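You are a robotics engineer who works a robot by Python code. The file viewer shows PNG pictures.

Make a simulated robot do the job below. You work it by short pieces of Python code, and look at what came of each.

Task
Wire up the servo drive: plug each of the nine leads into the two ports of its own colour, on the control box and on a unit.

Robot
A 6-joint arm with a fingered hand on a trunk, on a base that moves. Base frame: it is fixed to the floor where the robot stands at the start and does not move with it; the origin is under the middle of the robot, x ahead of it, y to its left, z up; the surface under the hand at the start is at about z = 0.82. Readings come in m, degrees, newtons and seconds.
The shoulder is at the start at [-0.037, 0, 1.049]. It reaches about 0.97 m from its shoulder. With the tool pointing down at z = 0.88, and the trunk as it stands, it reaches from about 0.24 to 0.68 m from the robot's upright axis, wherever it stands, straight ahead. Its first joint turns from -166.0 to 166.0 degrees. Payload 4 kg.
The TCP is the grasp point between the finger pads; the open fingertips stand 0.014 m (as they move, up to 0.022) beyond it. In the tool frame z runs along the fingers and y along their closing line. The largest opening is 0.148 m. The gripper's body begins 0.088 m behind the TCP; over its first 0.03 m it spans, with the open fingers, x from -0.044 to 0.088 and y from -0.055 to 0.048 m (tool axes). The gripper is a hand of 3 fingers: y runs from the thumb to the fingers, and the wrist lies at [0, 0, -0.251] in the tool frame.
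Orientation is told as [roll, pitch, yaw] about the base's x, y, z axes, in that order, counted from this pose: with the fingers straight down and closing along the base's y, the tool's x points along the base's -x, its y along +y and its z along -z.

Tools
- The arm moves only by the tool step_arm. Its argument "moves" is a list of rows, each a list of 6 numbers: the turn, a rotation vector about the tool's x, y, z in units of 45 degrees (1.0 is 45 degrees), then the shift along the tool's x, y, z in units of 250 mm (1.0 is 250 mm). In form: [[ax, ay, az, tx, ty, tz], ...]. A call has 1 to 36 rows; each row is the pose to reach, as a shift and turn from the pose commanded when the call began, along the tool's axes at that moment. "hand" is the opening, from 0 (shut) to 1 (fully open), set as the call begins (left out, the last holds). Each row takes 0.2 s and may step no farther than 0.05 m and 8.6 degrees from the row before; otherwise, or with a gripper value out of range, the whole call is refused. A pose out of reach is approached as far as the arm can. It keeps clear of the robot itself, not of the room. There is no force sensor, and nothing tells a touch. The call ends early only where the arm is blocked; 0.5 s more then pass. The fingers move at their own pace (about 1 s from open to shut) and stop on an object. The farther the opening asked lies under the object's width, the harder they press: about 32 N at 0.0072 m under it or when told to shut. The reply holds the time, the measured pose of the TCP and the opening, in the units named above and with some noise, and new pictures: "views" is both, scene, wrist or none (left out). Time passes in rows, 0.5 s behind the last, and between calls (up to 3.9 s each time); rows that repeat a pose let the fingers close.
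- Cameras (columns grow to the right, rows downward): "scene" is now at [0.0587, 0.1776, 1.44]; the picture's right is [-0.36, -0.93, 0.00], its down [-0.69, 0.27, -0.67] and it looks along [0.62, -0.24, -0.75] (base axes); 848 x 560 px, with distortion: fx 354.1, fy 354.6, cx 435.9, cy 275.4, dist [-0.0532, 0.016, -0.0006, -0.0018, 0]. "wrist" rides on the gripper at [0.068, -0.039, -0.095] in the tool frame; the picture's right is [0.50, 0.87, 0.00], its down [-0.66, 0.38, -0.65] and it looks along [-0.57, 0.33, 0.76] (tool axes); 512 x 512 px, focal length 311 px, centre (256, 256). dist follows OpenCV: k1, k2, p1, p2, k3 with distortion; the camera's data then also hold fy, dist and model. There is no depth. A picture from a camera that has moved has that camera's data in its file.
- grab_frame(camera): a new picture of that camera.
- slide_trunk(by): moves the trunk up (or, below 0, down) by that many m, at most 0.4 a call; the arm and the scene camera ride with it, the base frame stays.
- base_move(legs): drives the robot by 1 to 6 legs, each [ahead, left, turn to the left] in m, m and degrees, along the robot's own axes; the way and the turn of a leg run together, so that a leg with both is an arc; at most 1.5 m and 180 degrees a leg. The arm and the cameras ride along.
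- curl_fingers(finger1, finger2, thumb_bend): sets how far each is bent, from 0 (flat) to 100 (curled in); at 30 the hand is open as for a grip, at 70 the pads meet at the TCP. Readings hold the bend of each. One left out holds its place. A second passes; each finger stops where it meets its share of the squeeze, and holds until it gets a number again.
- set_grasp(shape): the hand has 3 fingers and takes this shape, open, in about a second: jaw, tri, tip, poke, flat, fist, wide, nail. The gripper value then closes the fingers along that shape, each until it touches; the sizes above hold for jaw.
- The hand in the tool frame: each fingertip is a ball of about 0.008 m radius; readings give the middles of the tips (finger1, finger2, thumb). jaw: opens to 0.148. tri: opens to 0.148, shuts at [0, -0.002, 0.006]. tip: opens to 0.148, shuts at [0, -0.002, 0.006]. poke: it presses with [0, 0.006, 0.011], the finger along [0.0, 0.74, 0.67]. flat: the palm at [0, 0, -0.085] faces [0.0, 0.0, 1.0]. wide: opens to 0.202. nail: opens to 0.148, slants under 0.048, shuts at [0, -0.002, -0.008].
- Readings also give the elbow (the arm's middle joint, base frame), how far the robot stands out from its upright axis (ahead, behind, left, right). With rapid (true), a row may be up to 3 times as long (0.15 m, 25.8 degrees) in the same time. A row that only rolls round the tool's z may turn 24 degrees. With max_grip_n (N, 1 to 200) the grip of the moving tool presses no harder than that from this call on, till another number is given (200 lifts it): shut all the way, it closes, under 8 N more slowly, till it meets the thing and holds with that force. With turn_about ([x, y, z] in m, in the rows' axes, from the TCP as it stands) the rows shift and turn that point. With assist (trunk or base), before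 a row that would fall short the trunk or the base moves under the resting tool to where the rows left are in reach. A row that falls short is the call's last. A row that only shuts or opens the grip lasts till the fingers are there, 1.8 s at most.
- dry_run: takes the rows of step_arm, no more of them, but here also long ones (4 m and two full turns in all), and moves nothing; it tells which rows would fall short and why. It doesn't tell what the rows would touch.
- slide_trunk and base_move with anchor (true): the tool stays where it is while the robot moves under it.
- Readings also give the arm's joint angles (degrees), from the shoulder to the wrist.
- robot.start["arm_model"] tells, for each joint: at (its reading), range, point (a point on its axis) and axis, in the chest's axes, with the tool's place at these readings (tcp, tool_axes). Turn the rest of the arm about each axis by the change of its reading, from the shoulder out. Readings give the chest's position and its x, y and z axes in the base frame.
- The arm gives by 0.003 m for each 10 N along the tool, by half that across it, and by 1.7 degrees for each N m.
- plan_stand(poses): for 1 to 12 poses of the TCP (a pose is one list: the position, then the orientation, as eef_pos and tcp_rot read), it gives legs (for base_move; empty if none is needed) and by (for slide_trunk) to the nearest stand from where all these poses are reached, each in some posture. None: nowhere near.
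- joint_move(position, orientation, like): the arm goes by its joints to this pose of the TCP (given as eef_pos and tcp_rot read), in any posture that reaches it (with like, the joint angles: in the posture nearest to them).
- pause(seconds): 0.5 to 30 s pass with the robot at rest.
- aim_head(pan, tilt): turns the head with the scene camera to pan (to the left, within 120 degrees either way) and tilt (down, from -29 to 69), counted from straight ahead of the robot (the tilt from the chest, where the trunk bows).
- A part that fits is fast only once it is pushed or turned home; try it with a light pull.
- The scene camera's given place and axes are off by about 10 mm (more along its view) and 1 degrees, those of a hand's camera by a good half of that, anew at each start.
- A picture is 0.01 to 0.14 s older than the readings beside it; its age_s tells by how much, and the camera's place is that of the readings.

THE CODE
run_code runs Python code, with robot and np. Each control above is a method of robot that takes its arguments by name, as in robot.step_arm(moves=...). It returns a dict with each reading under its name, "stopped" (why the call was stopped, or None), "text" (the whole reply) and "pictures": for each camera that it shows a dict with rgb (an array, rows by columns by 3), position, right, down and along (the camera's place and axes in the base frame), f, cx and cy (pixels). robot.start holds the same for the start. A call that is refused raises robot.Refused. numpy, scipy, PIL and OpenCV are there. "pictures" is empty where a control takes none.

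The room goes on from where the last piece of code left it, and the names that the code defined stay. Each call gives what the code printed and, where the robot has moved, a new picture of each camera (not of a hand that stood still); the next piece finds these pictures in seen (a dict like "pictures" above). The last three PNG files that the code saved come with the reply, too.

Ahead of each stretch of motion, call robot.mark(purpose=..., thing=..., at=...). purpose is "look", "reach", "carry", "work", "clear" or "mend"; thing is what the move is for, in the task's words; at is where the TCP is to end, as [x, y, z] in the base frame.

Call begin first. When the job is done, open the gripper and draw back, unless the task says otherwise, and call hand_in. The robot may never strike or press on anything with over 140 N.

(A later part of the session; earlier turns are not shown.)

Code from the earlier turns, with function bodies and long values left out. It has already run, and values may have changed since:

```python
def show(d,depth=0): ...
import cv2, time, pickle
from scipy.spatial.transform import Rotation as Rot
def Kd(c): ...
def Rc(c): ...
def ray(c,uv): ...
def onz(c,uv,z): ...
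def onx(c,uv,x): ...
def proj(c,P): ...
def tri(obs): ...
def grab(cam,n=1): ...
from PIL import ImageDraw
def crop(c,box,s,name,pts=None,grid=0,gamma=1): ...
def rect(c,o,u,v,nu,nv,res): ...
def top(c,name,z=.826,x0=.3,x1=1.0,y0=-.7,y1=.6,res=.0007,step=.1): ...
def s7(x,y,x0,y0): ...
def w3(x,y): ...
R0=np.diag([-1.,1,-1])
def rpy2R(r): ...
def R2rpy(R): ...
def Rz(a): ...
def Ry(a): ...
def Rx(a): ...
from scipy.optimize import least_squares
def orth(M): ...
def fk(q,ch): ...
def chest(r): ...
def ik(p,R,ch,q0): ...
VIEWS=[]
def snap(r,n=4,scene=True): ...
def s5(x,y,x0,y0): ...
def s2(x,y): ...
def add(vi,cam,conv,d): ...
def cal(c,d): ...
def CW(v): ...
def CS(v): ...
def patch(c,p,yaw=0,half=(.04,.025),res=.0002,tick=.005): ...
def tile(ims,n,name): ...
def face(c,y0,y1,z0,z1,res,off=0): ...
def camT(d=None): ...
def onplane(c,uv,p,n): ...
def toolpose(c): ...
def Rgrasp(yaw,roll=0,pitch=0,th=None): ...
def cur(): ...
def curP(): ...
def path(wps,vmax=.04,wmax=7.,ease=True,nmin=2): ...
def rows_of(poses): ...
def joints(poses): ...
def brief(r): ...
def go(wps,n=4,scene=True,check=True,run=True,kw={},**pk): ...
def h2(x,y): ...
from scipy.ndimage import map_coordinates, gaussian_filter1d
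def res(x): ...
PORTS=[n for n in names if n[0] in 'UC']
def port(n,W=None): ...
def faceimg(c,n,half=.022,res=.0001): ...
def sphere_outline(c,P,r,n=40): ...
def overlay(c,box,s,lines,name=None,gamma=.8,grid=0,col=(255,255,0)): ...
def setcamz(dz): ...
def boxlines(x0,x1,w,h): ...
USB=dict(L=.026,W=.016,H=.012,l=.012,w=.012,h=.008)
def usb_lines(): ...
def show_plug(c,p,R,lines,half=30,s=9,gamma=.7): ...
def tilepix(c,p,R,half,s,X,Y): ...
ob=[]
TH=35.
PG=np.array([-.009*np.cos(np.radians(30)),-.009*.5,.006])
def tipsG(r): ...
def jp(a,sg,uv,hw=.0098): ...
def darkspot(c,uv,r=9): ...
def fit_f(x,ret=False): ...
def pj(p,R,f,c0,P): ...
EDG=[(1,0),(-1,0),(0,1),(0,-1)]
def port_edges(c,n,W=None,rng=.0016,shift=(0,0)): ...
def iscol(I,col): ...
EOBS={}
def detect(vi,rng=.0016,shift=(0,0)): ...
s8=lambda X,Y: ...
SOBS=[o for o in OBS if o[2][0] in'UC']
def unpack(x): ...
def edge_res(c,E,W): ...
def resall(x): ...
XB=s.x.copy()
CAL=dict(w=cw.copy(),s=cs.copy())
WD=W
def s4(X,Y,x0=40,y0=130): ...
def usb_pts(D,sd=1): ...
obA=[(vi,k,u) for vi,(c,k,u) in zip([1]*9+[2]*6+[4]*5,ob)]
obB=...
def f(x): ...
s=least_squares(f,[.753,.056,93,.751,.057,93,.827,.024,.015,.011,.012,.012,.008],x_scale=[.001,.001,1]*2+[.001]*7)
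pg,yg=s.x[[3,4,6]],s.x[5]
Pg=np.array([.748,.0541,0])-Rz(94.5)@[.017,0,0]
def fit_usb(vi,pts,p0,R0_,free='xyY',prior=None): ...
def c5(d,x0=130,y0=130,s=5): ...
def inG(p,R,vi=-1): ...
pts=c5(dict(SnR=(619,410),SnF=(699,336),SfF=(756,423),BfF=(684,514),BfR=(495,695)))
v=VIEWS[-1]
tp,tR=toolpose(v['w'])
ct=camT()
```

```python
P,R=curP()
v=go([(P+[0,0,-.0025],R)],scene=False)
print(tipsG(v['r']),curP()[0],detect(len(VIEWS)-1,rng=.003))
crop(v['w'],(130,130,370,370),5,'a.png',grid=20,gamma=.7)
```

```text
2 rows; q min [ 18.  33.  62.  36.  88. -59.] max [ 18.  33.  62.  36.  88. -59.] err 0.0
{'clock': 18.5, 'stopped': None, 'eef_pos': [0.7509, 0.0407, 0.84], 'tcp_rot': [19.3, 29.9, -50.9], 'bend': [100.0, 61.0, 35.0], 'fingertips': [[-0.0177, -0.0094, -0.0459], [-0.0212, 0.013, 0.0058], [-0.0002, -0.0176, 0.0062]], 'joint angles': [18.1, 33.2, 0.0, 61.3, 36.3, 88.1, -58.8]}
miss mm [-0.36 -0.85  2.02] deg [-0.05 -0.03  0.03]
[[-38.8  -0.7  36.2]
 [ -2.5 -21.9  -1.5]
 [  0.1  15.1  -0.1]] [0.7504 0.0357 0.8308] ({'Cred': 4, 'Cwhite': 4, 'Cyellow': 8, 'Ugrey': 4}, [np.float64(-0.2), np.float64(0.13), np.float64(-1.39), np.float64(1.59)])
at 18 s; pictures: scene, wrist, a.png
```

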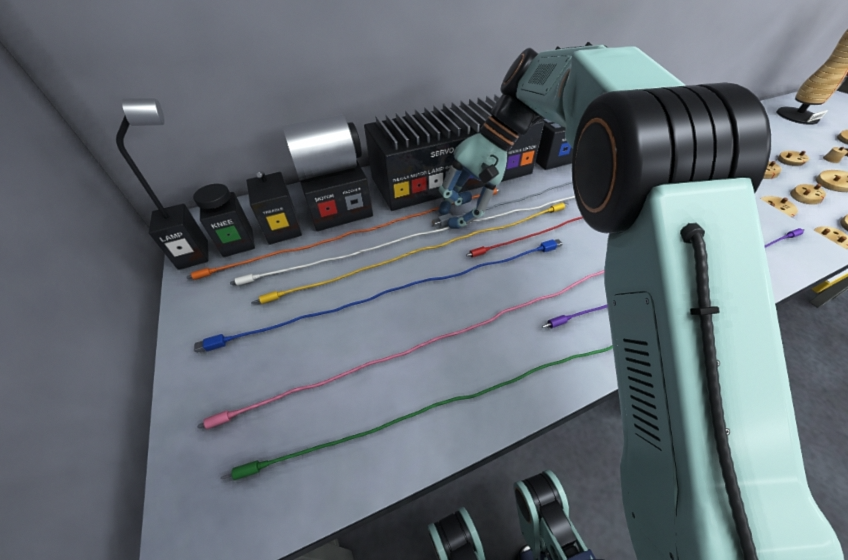

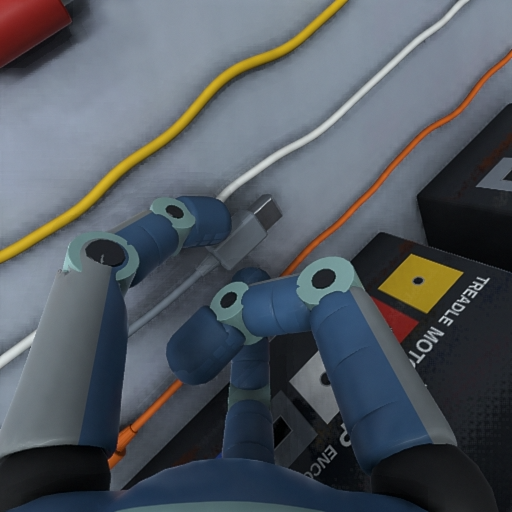

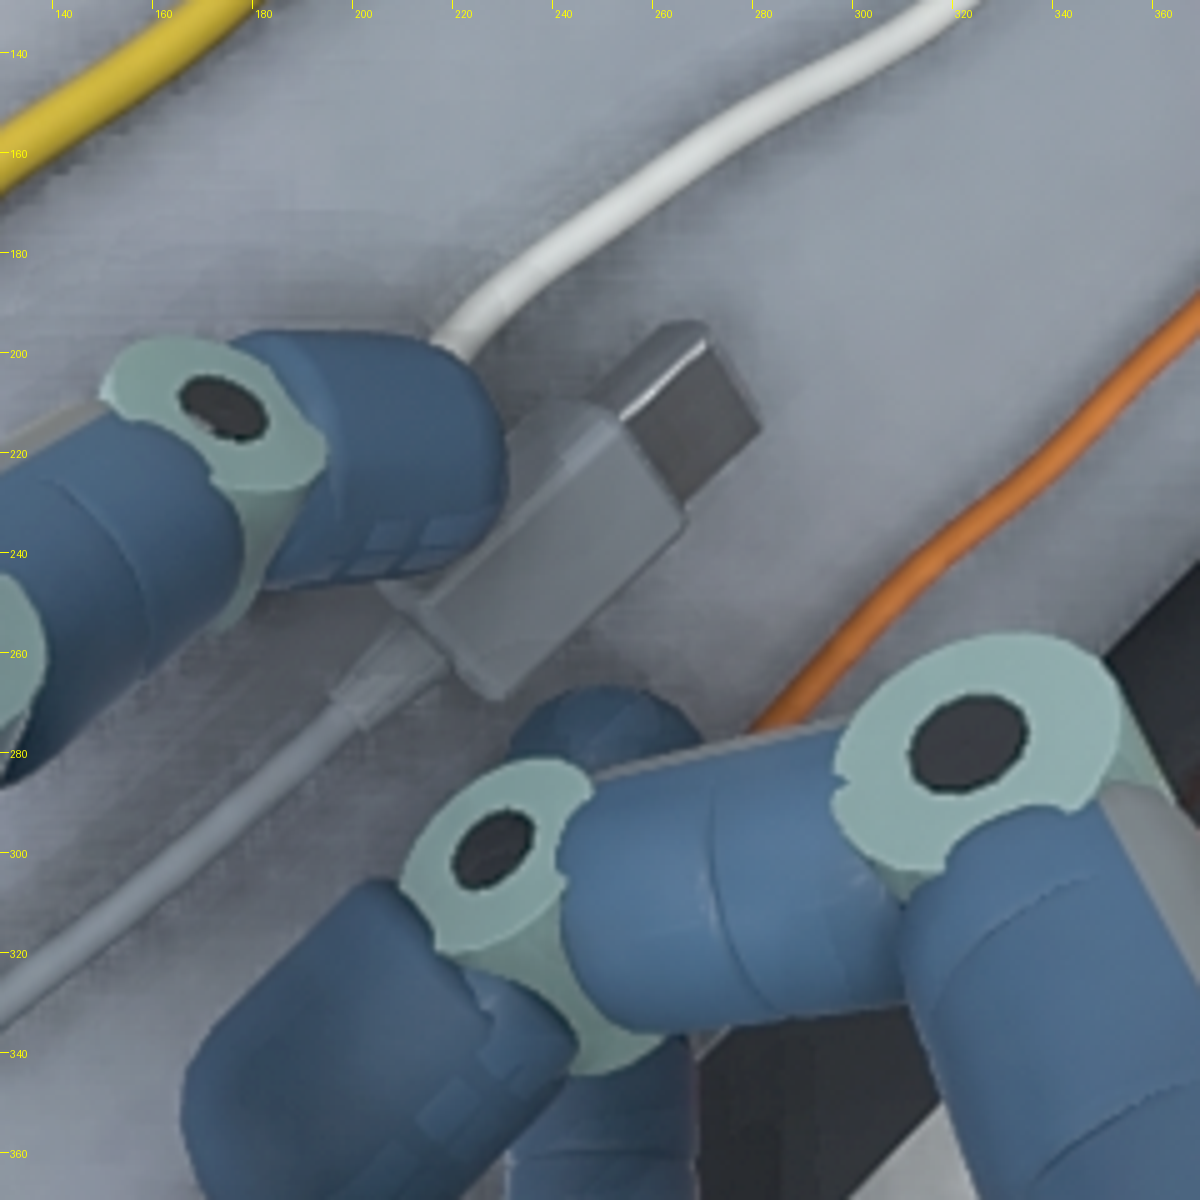

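```python
r=robot.curl_fingers(finger2=76);brief(r);print(tipsG(r),r['finger_gap']);v=snap(r,scene=False)
print(curP()[0],detect(len(VIEWS)-1,rng=.003))
crop(v['w'],(130,130,370,370),5,'a.png',grid=20,gamma=.7)
```

```text
{'clock': 19.6, 'stopped': None, 'eef_pos': [0.7513, 0.0408, 0.8395], 'tcp_rot': [19.3, 29.9, -50.9], 'bend': [100.0, 68.0, 36.0], 'fingertips': [[-0.0177, -0.0094, -0.0459], [-0.0108, 0.0062, 0.0047], [0.0004, -0.0174, 0.0051]], 'joint angles': [18.0, 33.2, 0.0, 61.2, 36.2, 88.2, -58.7]}
[[-38.8  -0.7  36.2]
 [  1.5 -10.8   2.6]
 [  0.   15.3   1.1]] 0.0397
[0.7523 0.0365 0.8298] ({'Cred': 4, 'Cwhite': 4, 'Cyellow': 8, 'Ugrey': 4}, [np.float64(-0.56), np.float64(0.47), np.float64(-1.04), np.float64(0.9)])
at 20 s; pictures: scene, wrist, a.png
```

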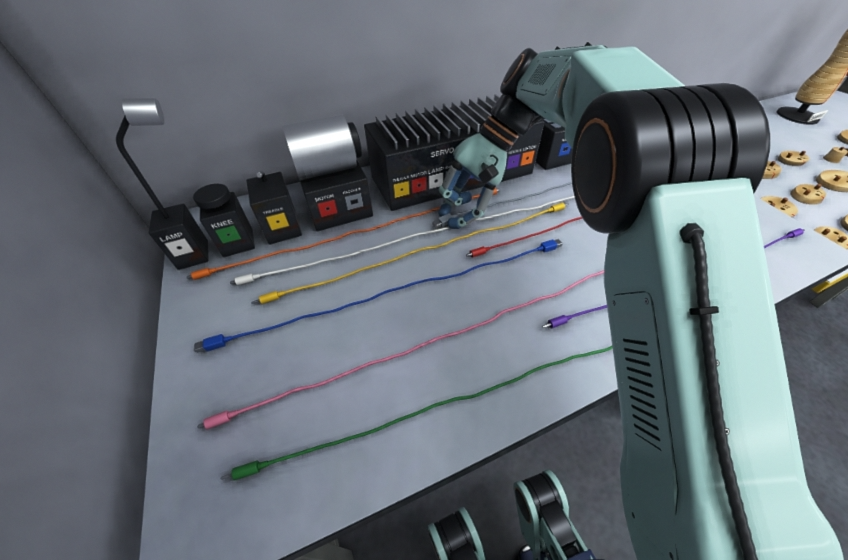

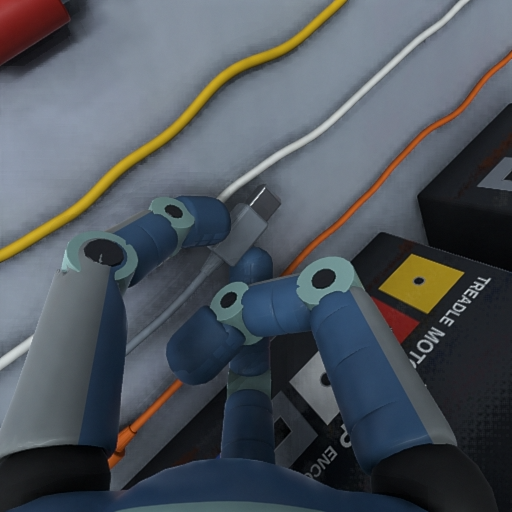

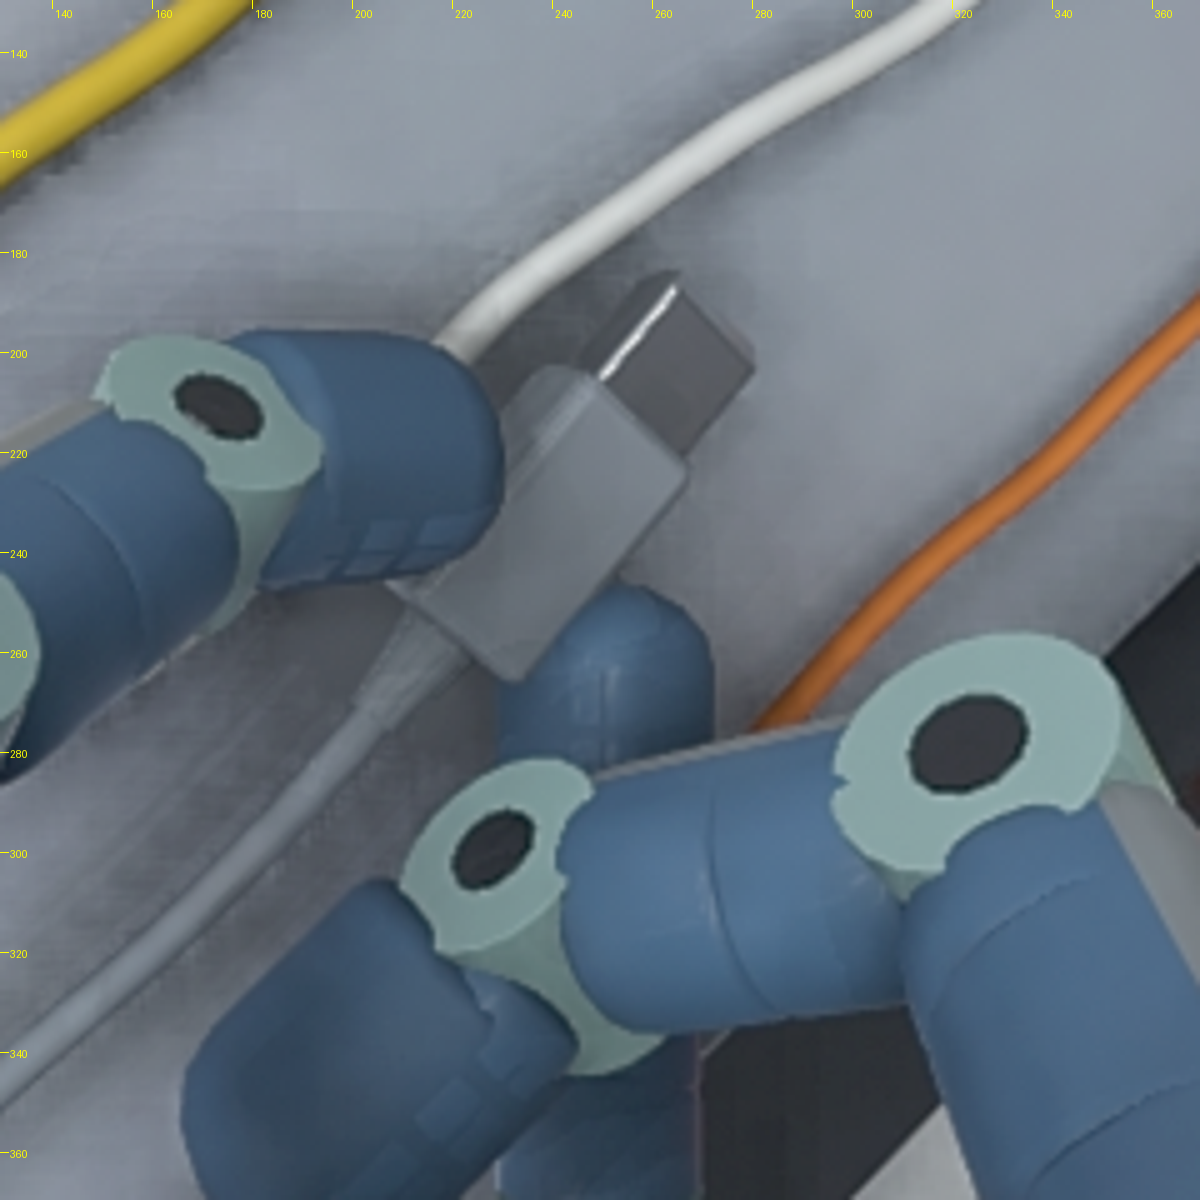

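```python
pts=c5(dict(SnR=(602,377),SnF=(675,286),SfF=(754,369),BfF=(689,468),BfR=(515,684),BnF=(592,378),BnR=(412,598)))
p,R=fit_usb(-1,pts,pg,Rz(yg+6),prior=[.01,.01,.003,.4,.4,.4]);pG,RG=inG(p,R);print(p,pG,Rot.from_matrix(RG).as_euler('xyz',degrees=True))
GM=Ry(-TH)@R0@Rz(150)
def pose_for(front,Rp,pG,RG):
    G=Rp@RG.T;return np.array(front)-G@pG,G@GM
NF=Rz(WD['yaw'])@[1,0,0];TF=Rz(WD['yaw'])@[0,1,0];ZU=np.array([0,0,1.])
P,R=curP()
tg=pose_for(port('Ugrey')-NF*.035,Rz(WD['yaw']),pG,RG);print(tg[0],port('Ugrey'))
robot.mark(purpose='carry',thing='grey lead to the motor',at=[float(x) for x in tg[0]])
v=go([(P+[0,.002,.02],R),(np.array([.74,.11,.87]),Rgrasp(50)),tg],vmax=.03)
print(tipsG(v['r']),detect(len(VIEWS)-1,rng=.003))
crop(v['w'],(160,60,420,320),5,'a.png',grid=20,gamma=.7)
u=proj(CS(v),tg[0]);crop(v['s'],(u[0]-60,u[1]-60,u[0]+80,u[1]+50),8,'b.png',grid=20,gamma=.8)
```

```text
res [-0.6  0.6  0.4  0.2  0.1 -1.5 -1.3  2.8  1.4 -0.9  0.8 -1.3 -0.7  0.1] d mm/deg [0.75 2.92 0.38] [-3.6  1.2  1.7]
[0.745  0.0543 0.8287] [ 0.0182  0.006  -0.0011] [-3.5978  1.2186  8.4364]
[0.7592 0.187  0.8678] [0.8129 0.1929 0.8673]
18 rows; q min [-15.   4.  60. -27.  23. -58.] max [ 18.  33. 104.  43.  89. 101.] err 0.0
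{'clock': 23.5, 'stopped': None, 'eef_pos': [0.7619, 0.1877, 0.8775], 'tcp_rot': [16.5, 32.7, -151.9], 'bend': [100.0, 70.0, 35.0], 'fingertips': [[-0.0177, -0.0094, -0.0459], [-0.008, 0.0045, 0.0049], [0.0, -0.0208, 0.0067]], 'joint angles': [-15.4, 6.0, 0.0, 101.5, -27.7, 26.2, 101.7]}
miss mm [ 0.06  2.46 -0.89] deg [-0.02 -0.42  0.18]
[[-38.8  -0.7  36.2]
 [  2.9  -7.9   3.4]
 [ -0.7  18.   -1.4]] ({'Cyellow': 4, 'Ugrey': 8, 'Ured': 8}, [np.float64(1.69), np.float64(-2.68), np.float64(2.28), np.float64(-2.98)])
at 24 s; pictures: scene, wrist, a.png, b.png
```

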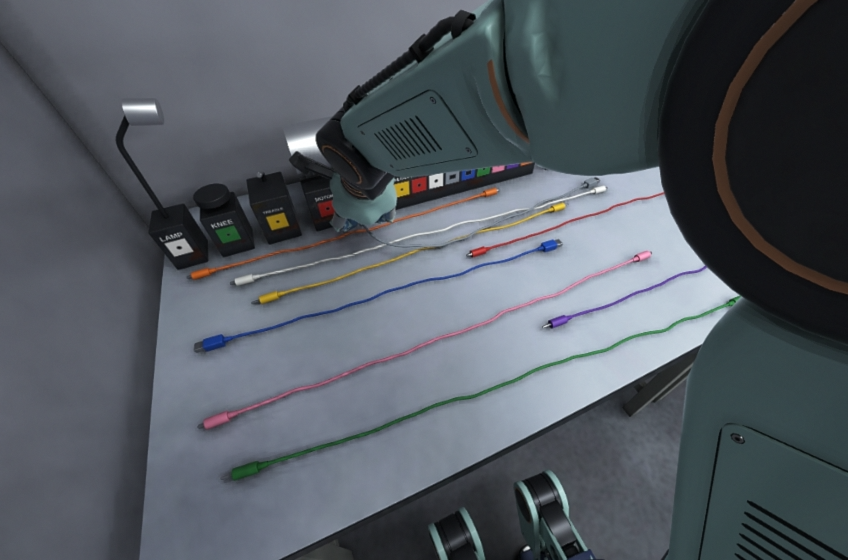

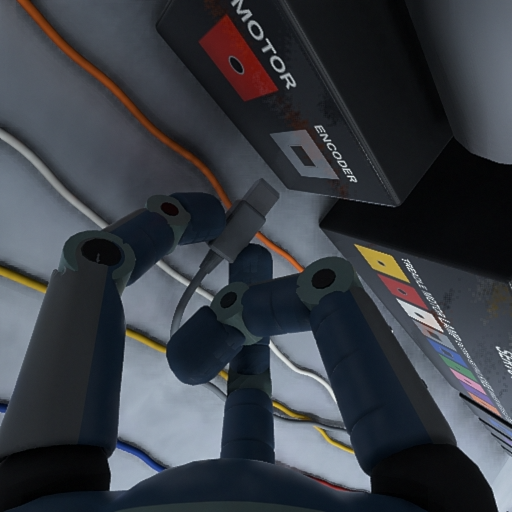

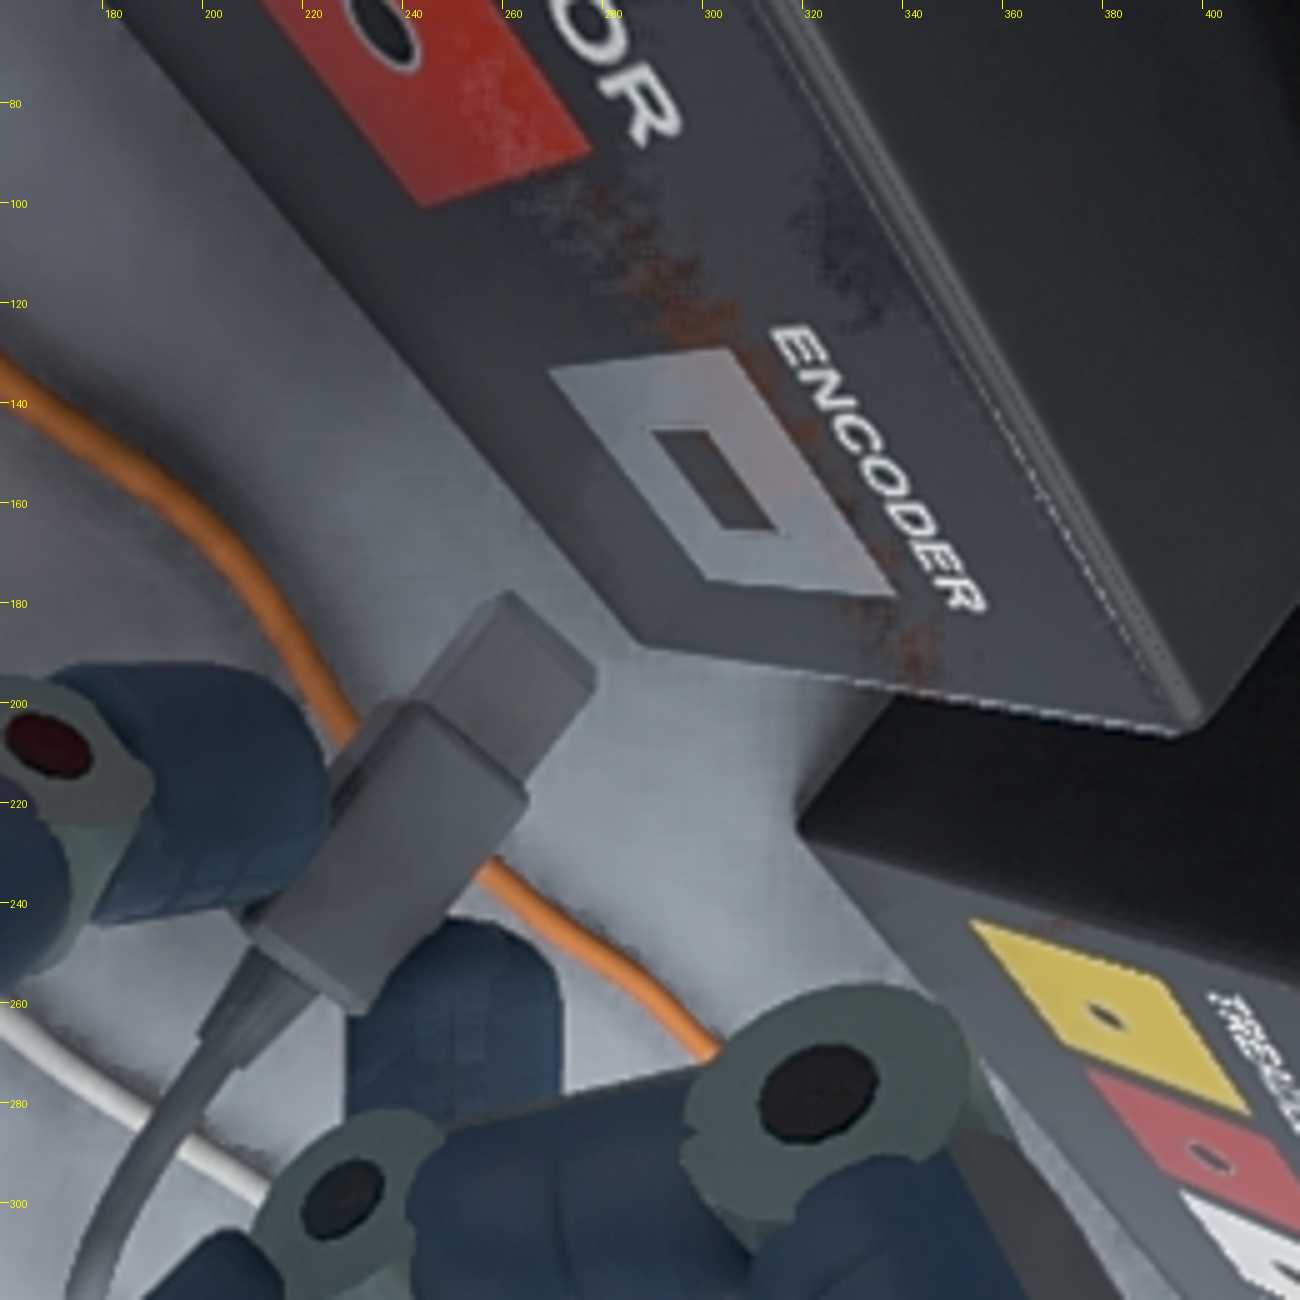

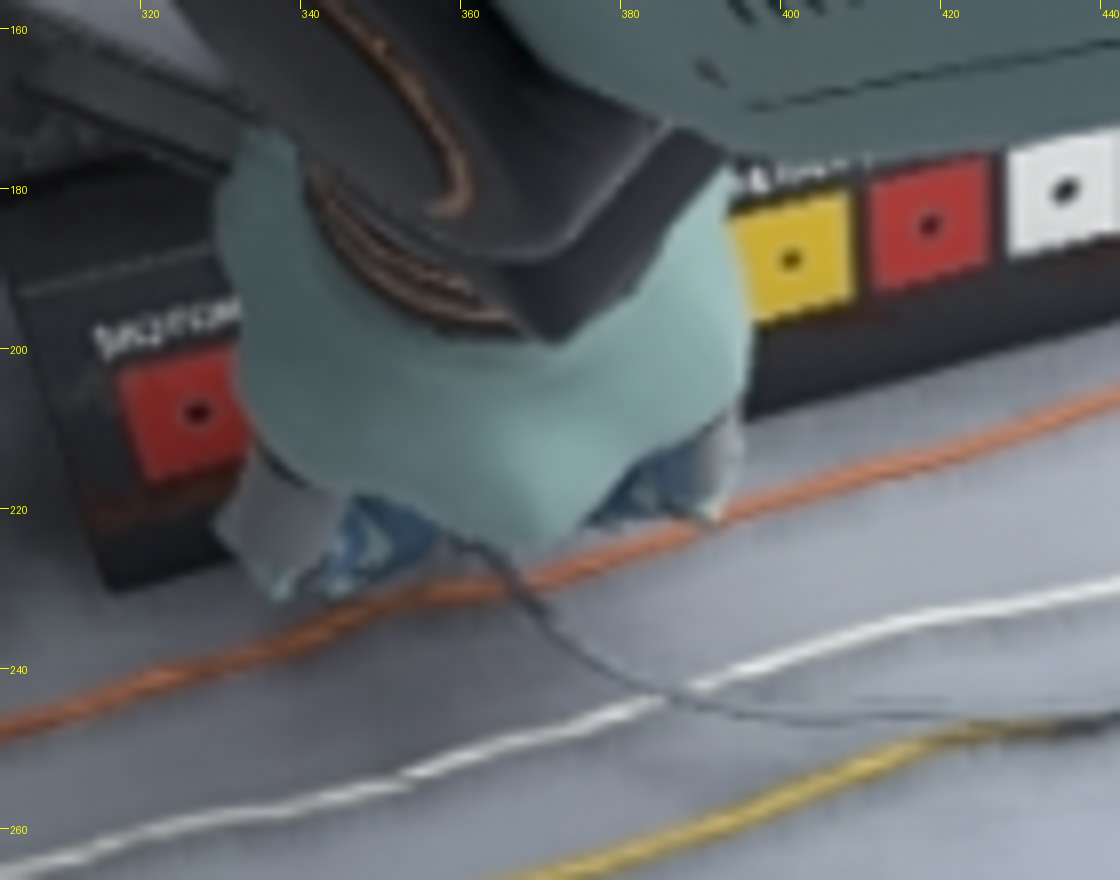

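```python
import inspect
def port_edges(c,n,W=None,rng=.0016,shift=(0,0)):
    W=W or WD;T=Rz(W['yaw'])@[0,1,0];Z=np.array([0,0,1.]);C=port(n,W)+T*shift[0]+Z*shift[1];h=W['h'];R=Rc(c);p=np.array(c['position'])
    q=(C-p)@R
    if q[2]<.03 or q[2]>.55: return []
    if abs((C-p)@(Rz(W['yaw'])@[1,0,0]))/np.linalg.norm(C-p)<.2: return []
    img=c['rgb'].astype(float);out=[];col=n[1:]
    def samp(P):
        u=pj(p,R,c['f'],256.,P);ok=((u>2)&(u<509)).all(-1)
        return np.stack([map_coordinates(img[...,k],[u[...,1],u[...,0]],order=1,mode='nearest') for k in range(3)],-1),ok,u
    for ei,(a,b) in enumerate(EDG):
        N=a*T+b*Z;A=b*T+a*Z
        ts=np.linspace(-.012,.012,21)
        u0=pj(p,R,c['f'],256.,np.array([C+N*h,C+N*(h+.001),C+N*h+A*.001]));tv=(u0[2]-u0[0]);tv/=np.linalg.norm(tv);d=u0[1]-u0[0];ppm=abs(d[0]*tv[1]-d[1]*tv[0])
        if ppm<.55: continue
        m=max(.001,1.8e-3/ppm);rr=max(rng,1.2e-3/ppm);ds=np.arange(-rr-m,rr+m+1e-9,.00005)
        S,ok,u=samp(C+N*h+ts[:,None,None]*A+ds[None,:,None]*N)
        k=int(m/.00005);pts=[]
        for i in range(len(ts)):
            if not ok[i].all(): continue
            I=S[i,0]
            if not iscol(I,col): continue
            ch=np.argmax(I) if col not in('grey','white') else 1
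            y=S[i,:,ch];j0=np.nonzero(y<(y[0]+y.min())/2)[0]
            if len(j0)==0 or j0[0]<k*.6 or j0[0]>len(ds)-k*.6: continue
            j=j0[0];O=S[i,min(j+k,len(ds)-1)];I=S[i,max(0,j-k)]
            if O.max()>90 or np.ptp(O)>8+.16*O.max() or I[ch]-O[ch]<16 or not iscol(I,col): continue
            th=(I[ch]+O[ch])/2;j=np.nonzero(y<th)[0][0]
            if j==0: continue
            pts.append((ts[i],ds[j-1]+(y[j-1]-th)/(y[j-1]-y[j])*.00005))
        if len(pts)<6: continue
        pts=np.array(pts);md=np.median(pts[:,1]);pts=pts[abs(pts[:,1]-md)<max(.0005,.7e-3/ppm)]
        if len(pts)<6: continue
        for hf in np.array_split(pts,2):
            t,dd=hf.mean(0);out.append((n,ei,pj(p,R,c['f'],256.,C+N*(h+dd)+A*t),dd,len(hf)))
    return out
def iscol(I,col):
    r,g,b=I+1e-6
    return dict(yellow=r>70 and g>.68*r and g<1.02*r and b<.6*g,red=r>50 and g<.56*r and b<.62*r and b>.7*g,orange=r>70 and .3*r<g<.7*r and b<.5*r and b<.8*g,green=g>40 and r<.78*g and b<.86*g,
      blue=b>55 and r<.55*b and g<.66*b and g<1.8*r+10,purple=b>50 and g<.68*b and r>1.12*g,pink=r>85 and g<.82*r and b>1.05*g,white=min(r,g,b)>80 and np.ptp(I)<.19*g,grey=g>50 and r>.78*b and b>=g*.98 and g<1.16*r and g>.95*r)[col]
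PV={}
def CW(v):
    i=[k for k,w in enumerate(VIEWS) if w is v][0]
    return cal(v['w'],CAL['w']+PV.get(i,0))
def pnp(vi,sp=.0012,sr=.002):
    vi%=len(VIEWS);E=EOBS[vi]
    f=lambda x:np.r_[edge_res(cal(VIEWS[vi]['w'],CAL['w']+x),E,WD)/.3,x[:3]/sp,x[3:]/sr]
    s=least_squares(f,PV.get(vi,np.zeros(6)),x_scale=.001,loss='soft_l1');PV[vi]=s.x
    return (Rc(VIEWS[vi]['w'])@s.x[:3]*1000).round(2),np.degrees(s.x[3:]).round(2),round(float(np.sqrt(np.mean(s.fun[:-6]**2))*.3),2) if len(E) else None
def locate(vi=-1,rng=.003):
    vi%=len(VIEWS);detect(vi,rng);pnp(vi);d=detect(vi,.0012);r=pnp(vi);print('locate',vi,d[0],r)
def bundle(vs,stands=None):
    SO=[o for o in SOBS if o[1]=='s'];sv=sorted({o[0] for o in SO});WO=[o for o in SOBS if o[1]=='w' and o[0] in(0,1)]
    def blocks(x,pv):
        cw,cs,W=unpack(x);r=[]
        for k,vi in enumerate(vs):
            c=cal(VIEWS[vi]['w'],cw+pv[k]);r.append(edge_res(c,EOBS.get(vi,[]),W)/.3)
            O=[o for o in WO if o[0]==vi]
            if O: r[-1]=np.r_[r[-1],((proj(c,[port(o[2],W) for o in O])-[o[3] for o in O])/.4).ravel()]
            r[-1]=np.r_[r[-1],pv[k,:3]/.0008,pv[k,3:]/.0015]
        return r
    def rest(x):
        cw,cs,W=unpack(x);r=[]
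        for vi in sv:
            O=[o for o in SO if o[0]==vi];r.append(((proj(cal(VIEWS[vi]['s'],cs),[port(o[2],W) for o in O])-[o[3] for o in O])/.4).ravel())
        r+=[cw[:3]/.01,cw[3:]/.01,cs[:3]/.02,cs[3:]/.017,(camT(cw)['position']-[.0765,-.0405,-.102])/.002,(cs[:3]-XB[6:9])/.004]
        return np.concatenate(r)
    def F(x): return np.concatenate(blocks(x,x[34:].reshape(-1,6))+[rest(x)])
    def J(x):
        pv=x[34:].reshape(-1,6);b0=blocks(x,pv);f0=np.concatenate(b0+[rest(x)]);M=np.zeros((len(f0),len(x)));e=1e-6;off=np.cumsum([0]+[len(b) for b in b0])
        for j in range(34):
            y=x.copy();y[j]+=e;M[:,j]=(F(y)-f0)/e
        for j in range(6):
            q=pv.copy();q[:,j]+=e;b=blocks(x,q)
            for k in range(len(vs)): M[off[k]:off[k+1],34+6*k+j]=(b[k]-b0[k])/e
        return f0,M
    x=np.r_[CAL['w'],CAL['s'],np.radians(WD['yaw']),WD['x0'],WD['z'],WD['h'],[WD['s'][n] for n in PORTS],np.ravel([PV.get(i,np.zeros(6)) for i in vs])]
    for it in range(5):
        f0,M=J(x);w=1/np.sqrt(np.sqrt(1+f0**2));H=(M*w[:,None]).T@(M*w[:,None]);x=x-np.linalg.solve(H,(M*w[:,None]).T@(f0*w))
    cw,cs,W=unpack(x);CAL.update(w=cw.copy(),s=cs.copy());WD.update(W)
    for k,vi in enumerate(vs): PV[vi]=x[34+6*k:40+6*k].copy()
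    print('rms',np.sqrt(np.mean(F(x)**2)).round(2),'cam',camT()['position'],np.degrees(cw[3:]),'W',x[12:16],'sd',np.sqrt(np.diag(np.linalg.inv(H)))[[0,1,2,3,4,5,12,13,14]])
for vi in range(1,len(VIEWS)): locate(vi,.0035)
t=time.time();bundle(list(range(len(VIEWS))));print(time.time()-t)
for vi in range(len(VIEWS)): print(vi,(Rc(VIEWS[vi]['w'])@PV[vi][:3]*1000).round(2),np.degrees(PV[vi][3:]).round(2))
crop(VIEWS[-1]['w'],(195,165,295,285),11,'a.png',grid=10,gamma=.55)
```

```text
locate 1 {'Cgrey': 2, 'Cred': 4, 'Cwhite': 4, 'Cyellow': 4, 'Ugrey': 4, 'Ured': 4} (array([-0.38, -0.37, -0.  ]), array([ 0.04, -0.02,  0.01]), 0.11)
locate 2 {'Cred': 8, 'Cyellow': 8, 'Ugreen': 4, 'Ugrey': 8, 'Ured': 6, 'Uwhite': 2, 'Uyellow': 6} (array([-0.35, -0.04, -0.12]), array([ 0.03, -0.03, -0.03]), 0.15)
locate 3 {'Cblue': 8, 'Cgreen': 8, 'Cgrey': 4, 'Cpink': 4, 'Cred': 8, 'Cwhite': 6, 'Cyellow': 2, 'Ugrey': 8, 'Ured': 6} (array([ 0.11, -0.07,  0.2 ]), array([-0.01,  0.02, -0.02]), 0.12)
locate 4 {'Cblue': 8, 'Cgreen': 8, 'Cgrey': 4, 'Cpink': 2, 'Cred': 2, 'Cyellow': 8, 'Ugrey': 8, 'Ured': 6} (array([0.11, 0.04, 0.15]), array([-0.  ,  0.01, -0.02]), 0.08)
locate 5 {'Cblue': 2, 'Cred': 4, 'Cwhite': 4, 'Cyellow': 8, 'Ugrey': 4} (array([ 0.11,  0.04, -0.06]), array([0.01, 0.01, 0.07]), 0.06)
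locate 6 {'Cblue': 2, 'Cred': 4, 'Cwhite': 4, 'Cyellow': 8, 'Ugrey': 4} (array([ 0.14,  0.07, -0.26]), array([0.01, 0.01, 0.08]), 0.06)
locate 7 {'Cblue': 4, 'Cgrey': 2, 'Cred': 4, 'Cwhite': 4, 'Ugrey': 8, 'Ured': 2} (array([ 0.67, -0.86,  0.82]), array([ 0.  ,  0.03, -0.04]), 0.12)
locate 8 {'Cblue': 4, 'Cgrey': 4, 'Cwhite': 2, 'Cyellow': 8, 'Ugrey': 8} (array([ 0.56, -0.68,  0.81]), array([-0.04,  0.01, -0.02]), 0.09)
locate 9 {'Cred': 4, 'Cwhite': 4, 'Cyellow': 8, 'Ugrey': 4} (array([-0.38, -0.32,  1.25]), array([-0.02,  0.05,  0.07]), 0.1)
locate 10 {'Cred': 4, 'Cwhite': 4, 'Cyellow': 8, 'Ugrey': 4} (array([0.35, 0.58, 0.98]), array([-0.03,  0.05,  0.09]), 0.1)
locate 11 {'Cred': 4, 'Cwhite': 4, 'Cyellow': 8, 'Ugrey': 4} (array([-1.08, -0.06,  1.48]), array([-0.02,  0.02,  0.03]), 0.09)
locate 12 {'Cgrey': 2, 'Cred': 4, 'Cwhite': 4, 'Cyellow': 6, 'Ugrey': 8, 'Ured': 8} (array([-2.03, -1.18,  1.01]), array([ 0.09, -0.01,  0.05]), 0.13)
rms 0.42 cam [ 0.076  -0.0401 -0.1029] [-0.3341  0.0273 -0.384 ] W [0.0468 0.8233 0.8661 0.0147] sd [0.0006 0.0007 0.0013 0.0016 0.0012 0.002  0.0025 0.0006 0.0013]
1.7540807723999023
0 [-0.13  0.02  0.34] [-0.01 -0.   -0.06]
1 [-0.43 -0.53  0.71] [ 0.01 -0.03 -0.01]
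2 [-0.35 -0.24 -0.32] [ 0.05 -0.03 -0.03]
3 [ 0.21  0.18 -0.38] [-0.02  0.   -0.03]
4 [ 0.2   0.26 -0.44] [-0.01 -0.01 -0.03]
5 [ 0.19  0.17 -0.74] [0.01 0.   0.05]
6 [ 0.23  0.2  -0.94] [0.01 0.   0.05]
7 [ 0.71 -0.62  0.19] [-0.02  0.   -0.05]
8 [ 0.63 -0.5   0.18] [-0.05 -0.01 -0.04]
9 [-0.21 -0.18  0.53] [-0.01  0.03  0.05]
10 [0.52 0.69 0.27] [-0.01  0.03  0.06]
11 [-0.89  0.07  0.75] [0.   0.02 0.01]
12 [-0.42  0.18  0.4 ] [ 0.05 -0.01  0.04]
at 24 s; pictures: a.png
```

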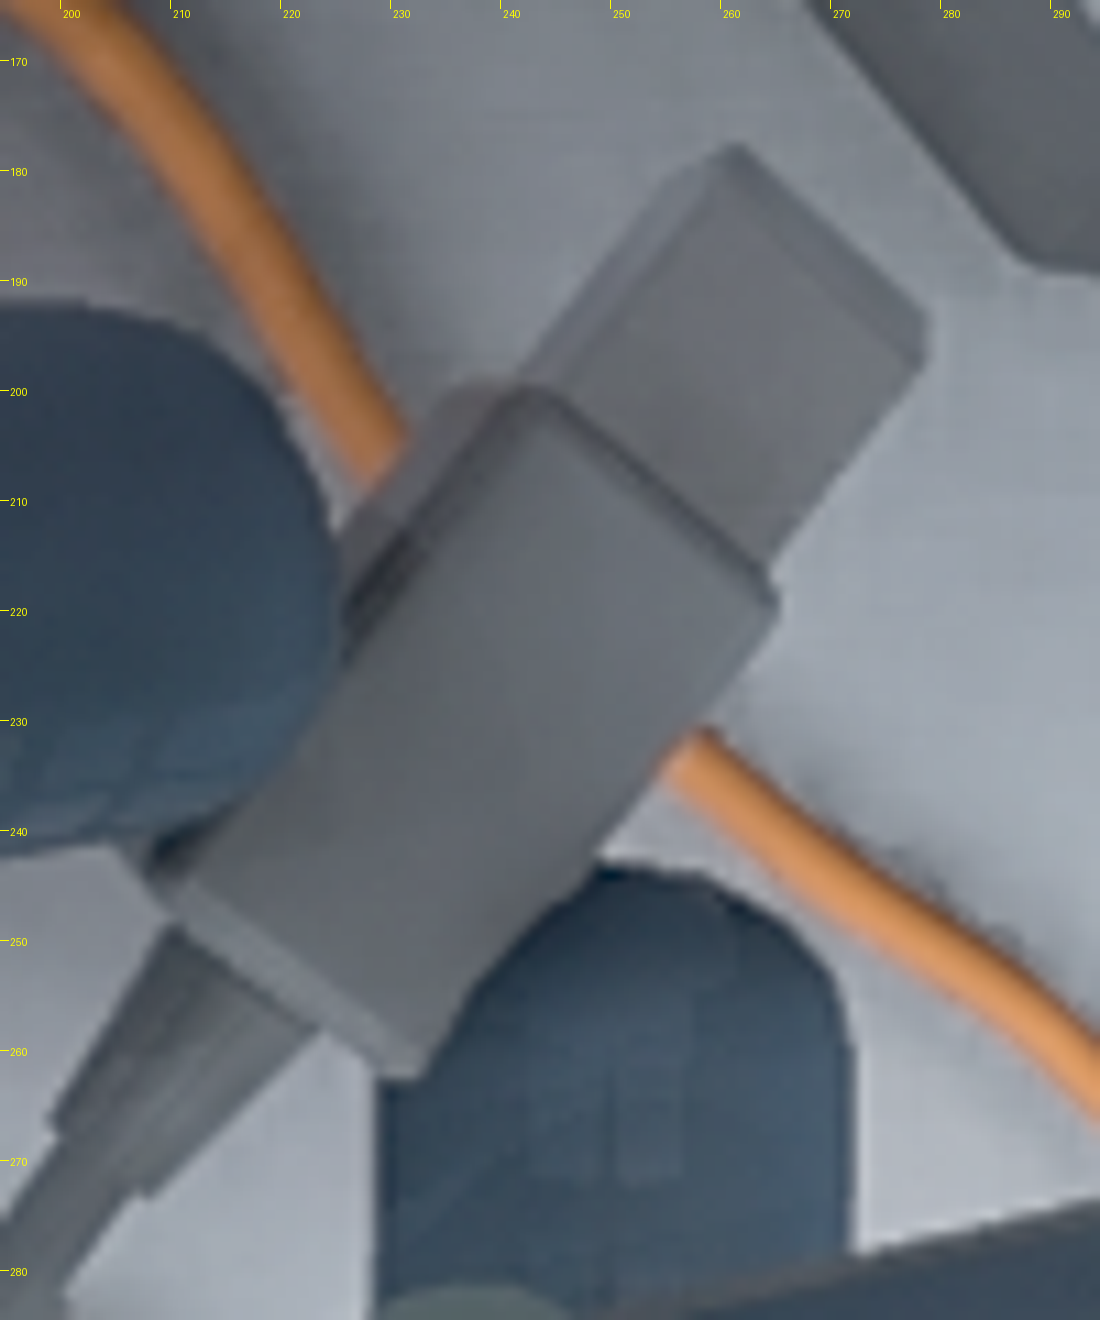

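```python
from scipy.ndimage import gaussian_filter
UD=dict(L=.026,W=.0148,H=.011,c=.0012,l=.0128,w=.012,h=.008,t=.0015,u=.001)
def seg(a,b,n,m=.12):
    a,b=np.array(a,float),np.array(b,float);t=np.linspace(m,1-m,n)[:,None];return a+(b-a)*t,np.repeat([(b-a)/np.linalg.norm(b-a)],n,0)
def usb_model(D,cam):
    L,W,H,c,l,w,h,t,u=[D[k] for k in'LWHclwhtu'];W/=2;H/=2;w/=2;h/=2
    v=cam/np.linalg.norm(cam);sil=H-c if abs(v[1])<v[2] else H
    far=(-W,H-c) if abs(v[1])<v[2] else(-W+c,H);low=(W,-H+c) if abs(v[1])<v[2] else(W-c,-H)
    E=[seg((-L+c,*far),(-c,*far),14,.04),seg((-L+c,*low),(-c,*low),14,.04),      # body outline
       seg((-L+c,W-c,H),(-c,W-c,H),8),seg((-L+c,W,H-c),(-c,W,H-c),8),             # near top chamfer
       seg((-c,-W+c,H),(-c,W-c,H),6),seg((0,-W+c,H-c),(0,W-c,H-c),6),             # front top chamfer
       seg((-L+c,-W+c,H),(-L+c,W-c,H),6),seg((-L,-W+c,H-c),(-L,W-c,H-c),6),       # rear top chamfer
       seg((0,W-c,-H+c),(0,W-c,H-c),3,.2),
       seg((.001,-w,h),(l-t,-w,h),8),seg((.002,w,-h),(l-t,w,-h),8),seg((.001,w,h),(l-t,w,h),6),
       seg((l-t,-w,h),(l-t,w,h),6),seg((l,-w+u,h-u),(l,w-u,h-u),8),seg((l,w-u,-h+u),(l,w-u,h-u),3,.2)]
    return np.concatenate([e[0] for e in E]),np.concatenate([e[1] for e in E])
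def finger_caps(r):
    T=np.array(r['fingertips']);C=[]
    for k,a,dl in[(1,150,47),(2,-90,38)]:
        e=Rz(a)@[1,0,0];d=e*np.sin(np.radians(dl))-np.array([0,0,np.cos(np.radians(dl))])
        C.append((T[k]+d*.002,T[k]+d*.0223,.0098));C.append((T[k]+d*.0223,e*.047+[0,0,-.041],.0105))
    e=Rz(30)@[1,0,0];C+=[(T[0],e*.003+[0,0,-.035],.012),(e*.003+[0,0,-.035],e*.031+[0,0,-.041],.013),(e*.031+[0,0,-.041],e*.038+[0,0,-.09],.014)]
    return C
def occl(Pt,r,mg=.0004):
    o=camT()['position'];m=np.zeros(len(Pt),bool);d=Pt-o;dist=np.linalg.norm(d,axis=1);d=d/dist[:,None]
    for a,b,rad in finger_caps(r):
        for t in np.linspace(0,1,7):
            q=a+(b-a)*t-o;s_=np.minimum(d@q,dist);m|=np.linalg.norm(q-d*s_[:,None],axis=1)<rad+mg
    return m
def find_edges(img,u,nrm,win,thr):
    ds=np.arange(-win-1,win+1.01,.25);tg=np.c_[-nrm[:,1],nrm[:,0]]
    X=u[:,None,None]+nrm[:,None,None]*ds[None,:,None,None]+tg[:,None,None]*np.array([-1.,0,1.])[None,None,:,None]
    S=np.stack([map_coordinates(img[...,k],[X[...,1],X[...,0]],order=3,mode='nearest',prefilter=False) for k in range(3)],-1).mean(2)
    G=np.linalg.norm(S[:,4:]-S[:,:-4],axis=2);dg=ds[2:-2];off=np.full(len(u),np.nan);mag=np.zeros(len(u))
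    for i in range(len(u)):
        g=G[i];j=np.nonzero((g[1:-1]>g[:-2])&(g[1:-1]>=g[2:])&(g[1:-1]>thr)&(abs(dg[1:-1])<=win))[0]+1
        if len(j)==0: continue
        j=j[np.argmax(g[j]*np.exp(-.5*(dg[j]/(win*.6))**2))];off[i]=dg[j]+.125*(g[j-1]-g[j+1])/(g[j-1]-2*g[j]+g[j+1]);mag[i]=g[j]
    return off,mag
def tool_of(vi):
    c=CW(VIEWS[vi]);ct=camT();R=Rc(c)@Rc(ct).T;return c['position']-R@ct['position'],R
def track(items,model,D,freeD=(),wins=(2.5,1.8,1.2,1.),thr=3.5,sdD=.0006):
    """items: dicts vi,p,R (tool frame),prior(fn p,R -> residuals)"""
    ct=camT();o=ct['position'];RC=Rc(ct);D0=dict(D);D=dict(D)
    imgs=[VIEWS[it['vi']]['w']['rgb'].astype(float) for it in items];imgs=[255*(im/255)**.7 for im in imgs]
    def pts(p,R,D):
        P,T=model(D,R.T@(o-p));P=p+P@R.T;T=T@R.T;u=pj(o,RC,ct['f'],256.,P);t=pj(o,RC,ct['f'],256.,P+T*1e-4)-u;t/=np.linalg.norm(t,axis=1)[:,None];return P,u,np.c_[t[:,1],-t[:,0]]
    for win in wins:
        for it,im in zip(items,imgs):
            P,u,n=pts(it['p'],it['R'],D);off,mag=find_edges(im,u,n,win,thr);ok=~np.isnan(off)&~occl(P,VIEWS[it['vi']]['r'])&((u>3)&(u<508)).all(1)
            it.update(ok=ok,q=(u+n*np.nan_to_num(off)[:,None])[ok],n=n[ok],w=np.minimum(1,mag[ok]/12)**.5)
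        def up(x):
            d=dict(D);d.update({k:D[k]+x[6*len(items)+j] for j,k in enumerate(freeD)})
            return d,[(it['p']+it['R']@x[6*k:6*k+3],it['R']@Rot.from_rotvec(x[6*k+3:6*k+6]).as_matrix()) for k,it in enumerate(items)]
        def f(x):
            d,ps=up(x);r=[]
            for it,(p,R) in zip(items,ps):
                e=((pts(p,R,d)[1][it['ok']]-it['q'])*it['n']).sum(1)*it['w']/.35;it['e']=e*.35
                r+=[np.sign(e)*np.sqrt(np.log1p(e*e))*.7,it['prior'](p,R)]
            r+=[x[:6*len(items)]*1.,[(d[k]-D0[k])/sdD for k in freeD]]
            return np.concatenate(r)
        s=least_squares(f,np.zeros(6*len(items)+len(freeD)),x_scale=([.001]*3+[.03]*3)*len(items)+[.001]*len(freeD),diff_step=None,max_nfev=25)
        f(s.x);D,ps=up(s.x)
        for it,(p,R) in zip(items,ps): it['p'],it['R']=p,R
    C=np.linalg.pinv(s.jac.T@s.jac)
    for k,it in enumerate(items): it['sd']=np.sqrt(np.diag(C))[6*k:6*k+6];it['u']=pts(it['p'],it['R'],D)[1];it['C']=C[6*k:6*k+6,6*k:6*k+6]
    return D
def showfit(it,s=7,half=55,gamma=.6):
    m=it['u'].mean(0);box=(m[0]-half,m[1]-half,m[0]+half,m[1]+half);im=crop(VIEWS[it['vi']]['w'],box,s,None,gamma=gamma,grid=20);d=ImageDraw.Draw(im)
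    for u,ok in zip(it['u'],it['ok']):
        X,Y=(u[0]+.5-int(box[0]))*s,(u[1]+.5-int(box[1]))*s;d.ellipse([X-1,Y-1,X+1,Y+1],fill=(0,255,0) if ok else(255,0,255))
    return im
def toG(p,R): return GM@(p-PG),GM@R
def fromG(p,R): return GM.T@p+PG,GM.T@R
def eul(R): return Rot.from_matrix(R).as_euler('xyz',degrees=True).round(1)
def rep(it):
    p,R=toG(it['p'],it['R']);T=tipsG(VIEWS[it['vi']]['r'])/1000
    print(it['vi'],'G',(p*1000).round(1),eul(R),'sd',(it['sd'][:3]*1000).round(1),np.degrees(it['sd'][3:]).round(1),'n',it['ok'].sum(),'med',np.median(abs(it['e'])).round(2),'tips in plug',((T[1:]-p)@R*1000).round(1).tolist())
def w2t(vi,p,R):
    tp,tR=tool_of(vi);return tR.T@(p-tp),tR.T@R
def t2w(vi,p,R):
    tp,tR=tool_of(vi);return tp+tR@p,tR@R
def flat(vi,z=None,sz=.0005):
    tp,tR=tool_of(vi)
    return lambda p,R:np.array([(tR@R)[2,0]/.01,(tR@R)[2,1]/.01]+([((tp+tR@p)[2]-z)/sz] if z else[]))
items=[]
for vi,pts in[(6,{k:u for v_,k,u in obB if v_==6}),(9,c5(dict(SnR=(619,410),SnF=(699,336),SfF=(756,423),BfF=(684,514),BfR=(495,695))))]:
    p,R=fit_usb(vi,pts,np.array([.748,.054,.8265]),Rz(94),'xyY');p,R=w2t(vi,p,R);items.append(dict(vi=vi,p=p,R=R,prior=flat(vi,.8265,.001)))
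for vi,pts in[(11,c5(dict(SnR=(602,377),SnF=(675,286),SfF=(754,369),BfF=(689,468),BfR=(515,684),BnF=(592,378),BnR=(412,598)))),(12,c5(dict(SnF=(725,165),SfF=(935,345),BfF=(778,598),BfR=(418,1078),BnF=(522,392),BnR=(168,880),SnR=(548,390)),195,165,11))]:
    p,R=t2w(vi,*fromG(pG,RG));p,R=fit_usb(vi,pts,p,R,prior=[.004,.004,.002,.3,.3,.3]);p,R=w2t(vi,p,R);items.append(dict(vi=vi,p=p,R=R,prior=lambda p,R,p0=p:(p-p0)/.004))
UD2=track(items,usb_model,UD,'LWHclwhtu');print({k:round(x*1000,2) for k,x in UD2.items()})
for it in items: rep(it);print('   world',t2w(it['vi'],it['p'],it['R'])[0])
tile([showfit(it) for it in items],2,'a.png')
```

```text
res [-1.3 -0.3  0.3  0.8  0.9 -0.5 -0.7  0.8  0.7 -0.8] d mm/deg [-0.   -1.79  0.  ] [0.  0.  0.5]
res [-0.8  1.3 -0.   0.5  0.9 -0.7 -1.1  0.6  0.9 -1.9] d mm/deg [ 0.09 -1.68  0.  ] [-0.   0.   0.1]
res [-0.6  0.6  0.4  0.2  0.1 -1.6 -1.3  2.8  1.3 -0.8  0.8 -1.3 -0.8  0.1] d mm/deg [-0.38 -0.81 -0.27] [ 0.1  0.  -0.1]
res [-1.3  2.2  0.3 -1.   0.6 -0.2  1.2 -1.9  0.9 -1.3 -3.1  1.4  1.4  0.7] d mm/deg [ 1.09  0.72 -0.56] [-15.4  -8.2   5.3]
{'L': np.float64(26.42), 'W': np.float64(14.62), 'H': np.float64(11.08), 'c': np.float64(0.79), 'l': np.float64(12.79), 'w': np.float64(11.82), 'h': np.float64(7.62), 't': np.float64(1.26), 'u': np.float64(0.33)}
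6 G [13.4  9.7 -7.2] [-0.3 -0.3 -0.2] sd [0.2 0.4 0.7] [0.5 0.5 0.4] n 82 med 0.15 tips in plug [[-14.4, -27.1, 7.0], [-22.3, 13.7, 12.5]]
   world [0.7497 0.0542 0.8267]
9 G [17.8 -0.2 -5.2] [-0.3  0.1 -0.6] sd [0.2 0.4 0.7] [0.5 0.5 0.5] n 82 med 0.18 tips in plug [[-20.8, -22.9, 2.9], [-17.9, 15.8, 5.6]]
   world [0.7495 0.0542 0.8266]
11 G [19.1  3.4 -3.9] [-8.6 -2.   8.6] sd [0.2 0.4 0.9] [0.9 1.3 0.6] n 74 med 0.16 tips in plug [[-19.3, -12.3, 5.4], [-17.0, 13.7, 7.7]]
   world [0.7467 0.0555 0.8267]
12 G [18.7  7.  -1.5] [-16.7  -0.6  11. ] sd [0.2 0.2 0.9] [0.8 1.6 0.5] n 76 med 0.11 tips in plug [[-18.3, -12.6, 1.5], [-17.0, 13.8, 4.4]]
   world [0.7782 0.195  0.8666]
at 24 s; pictures: a.png
```

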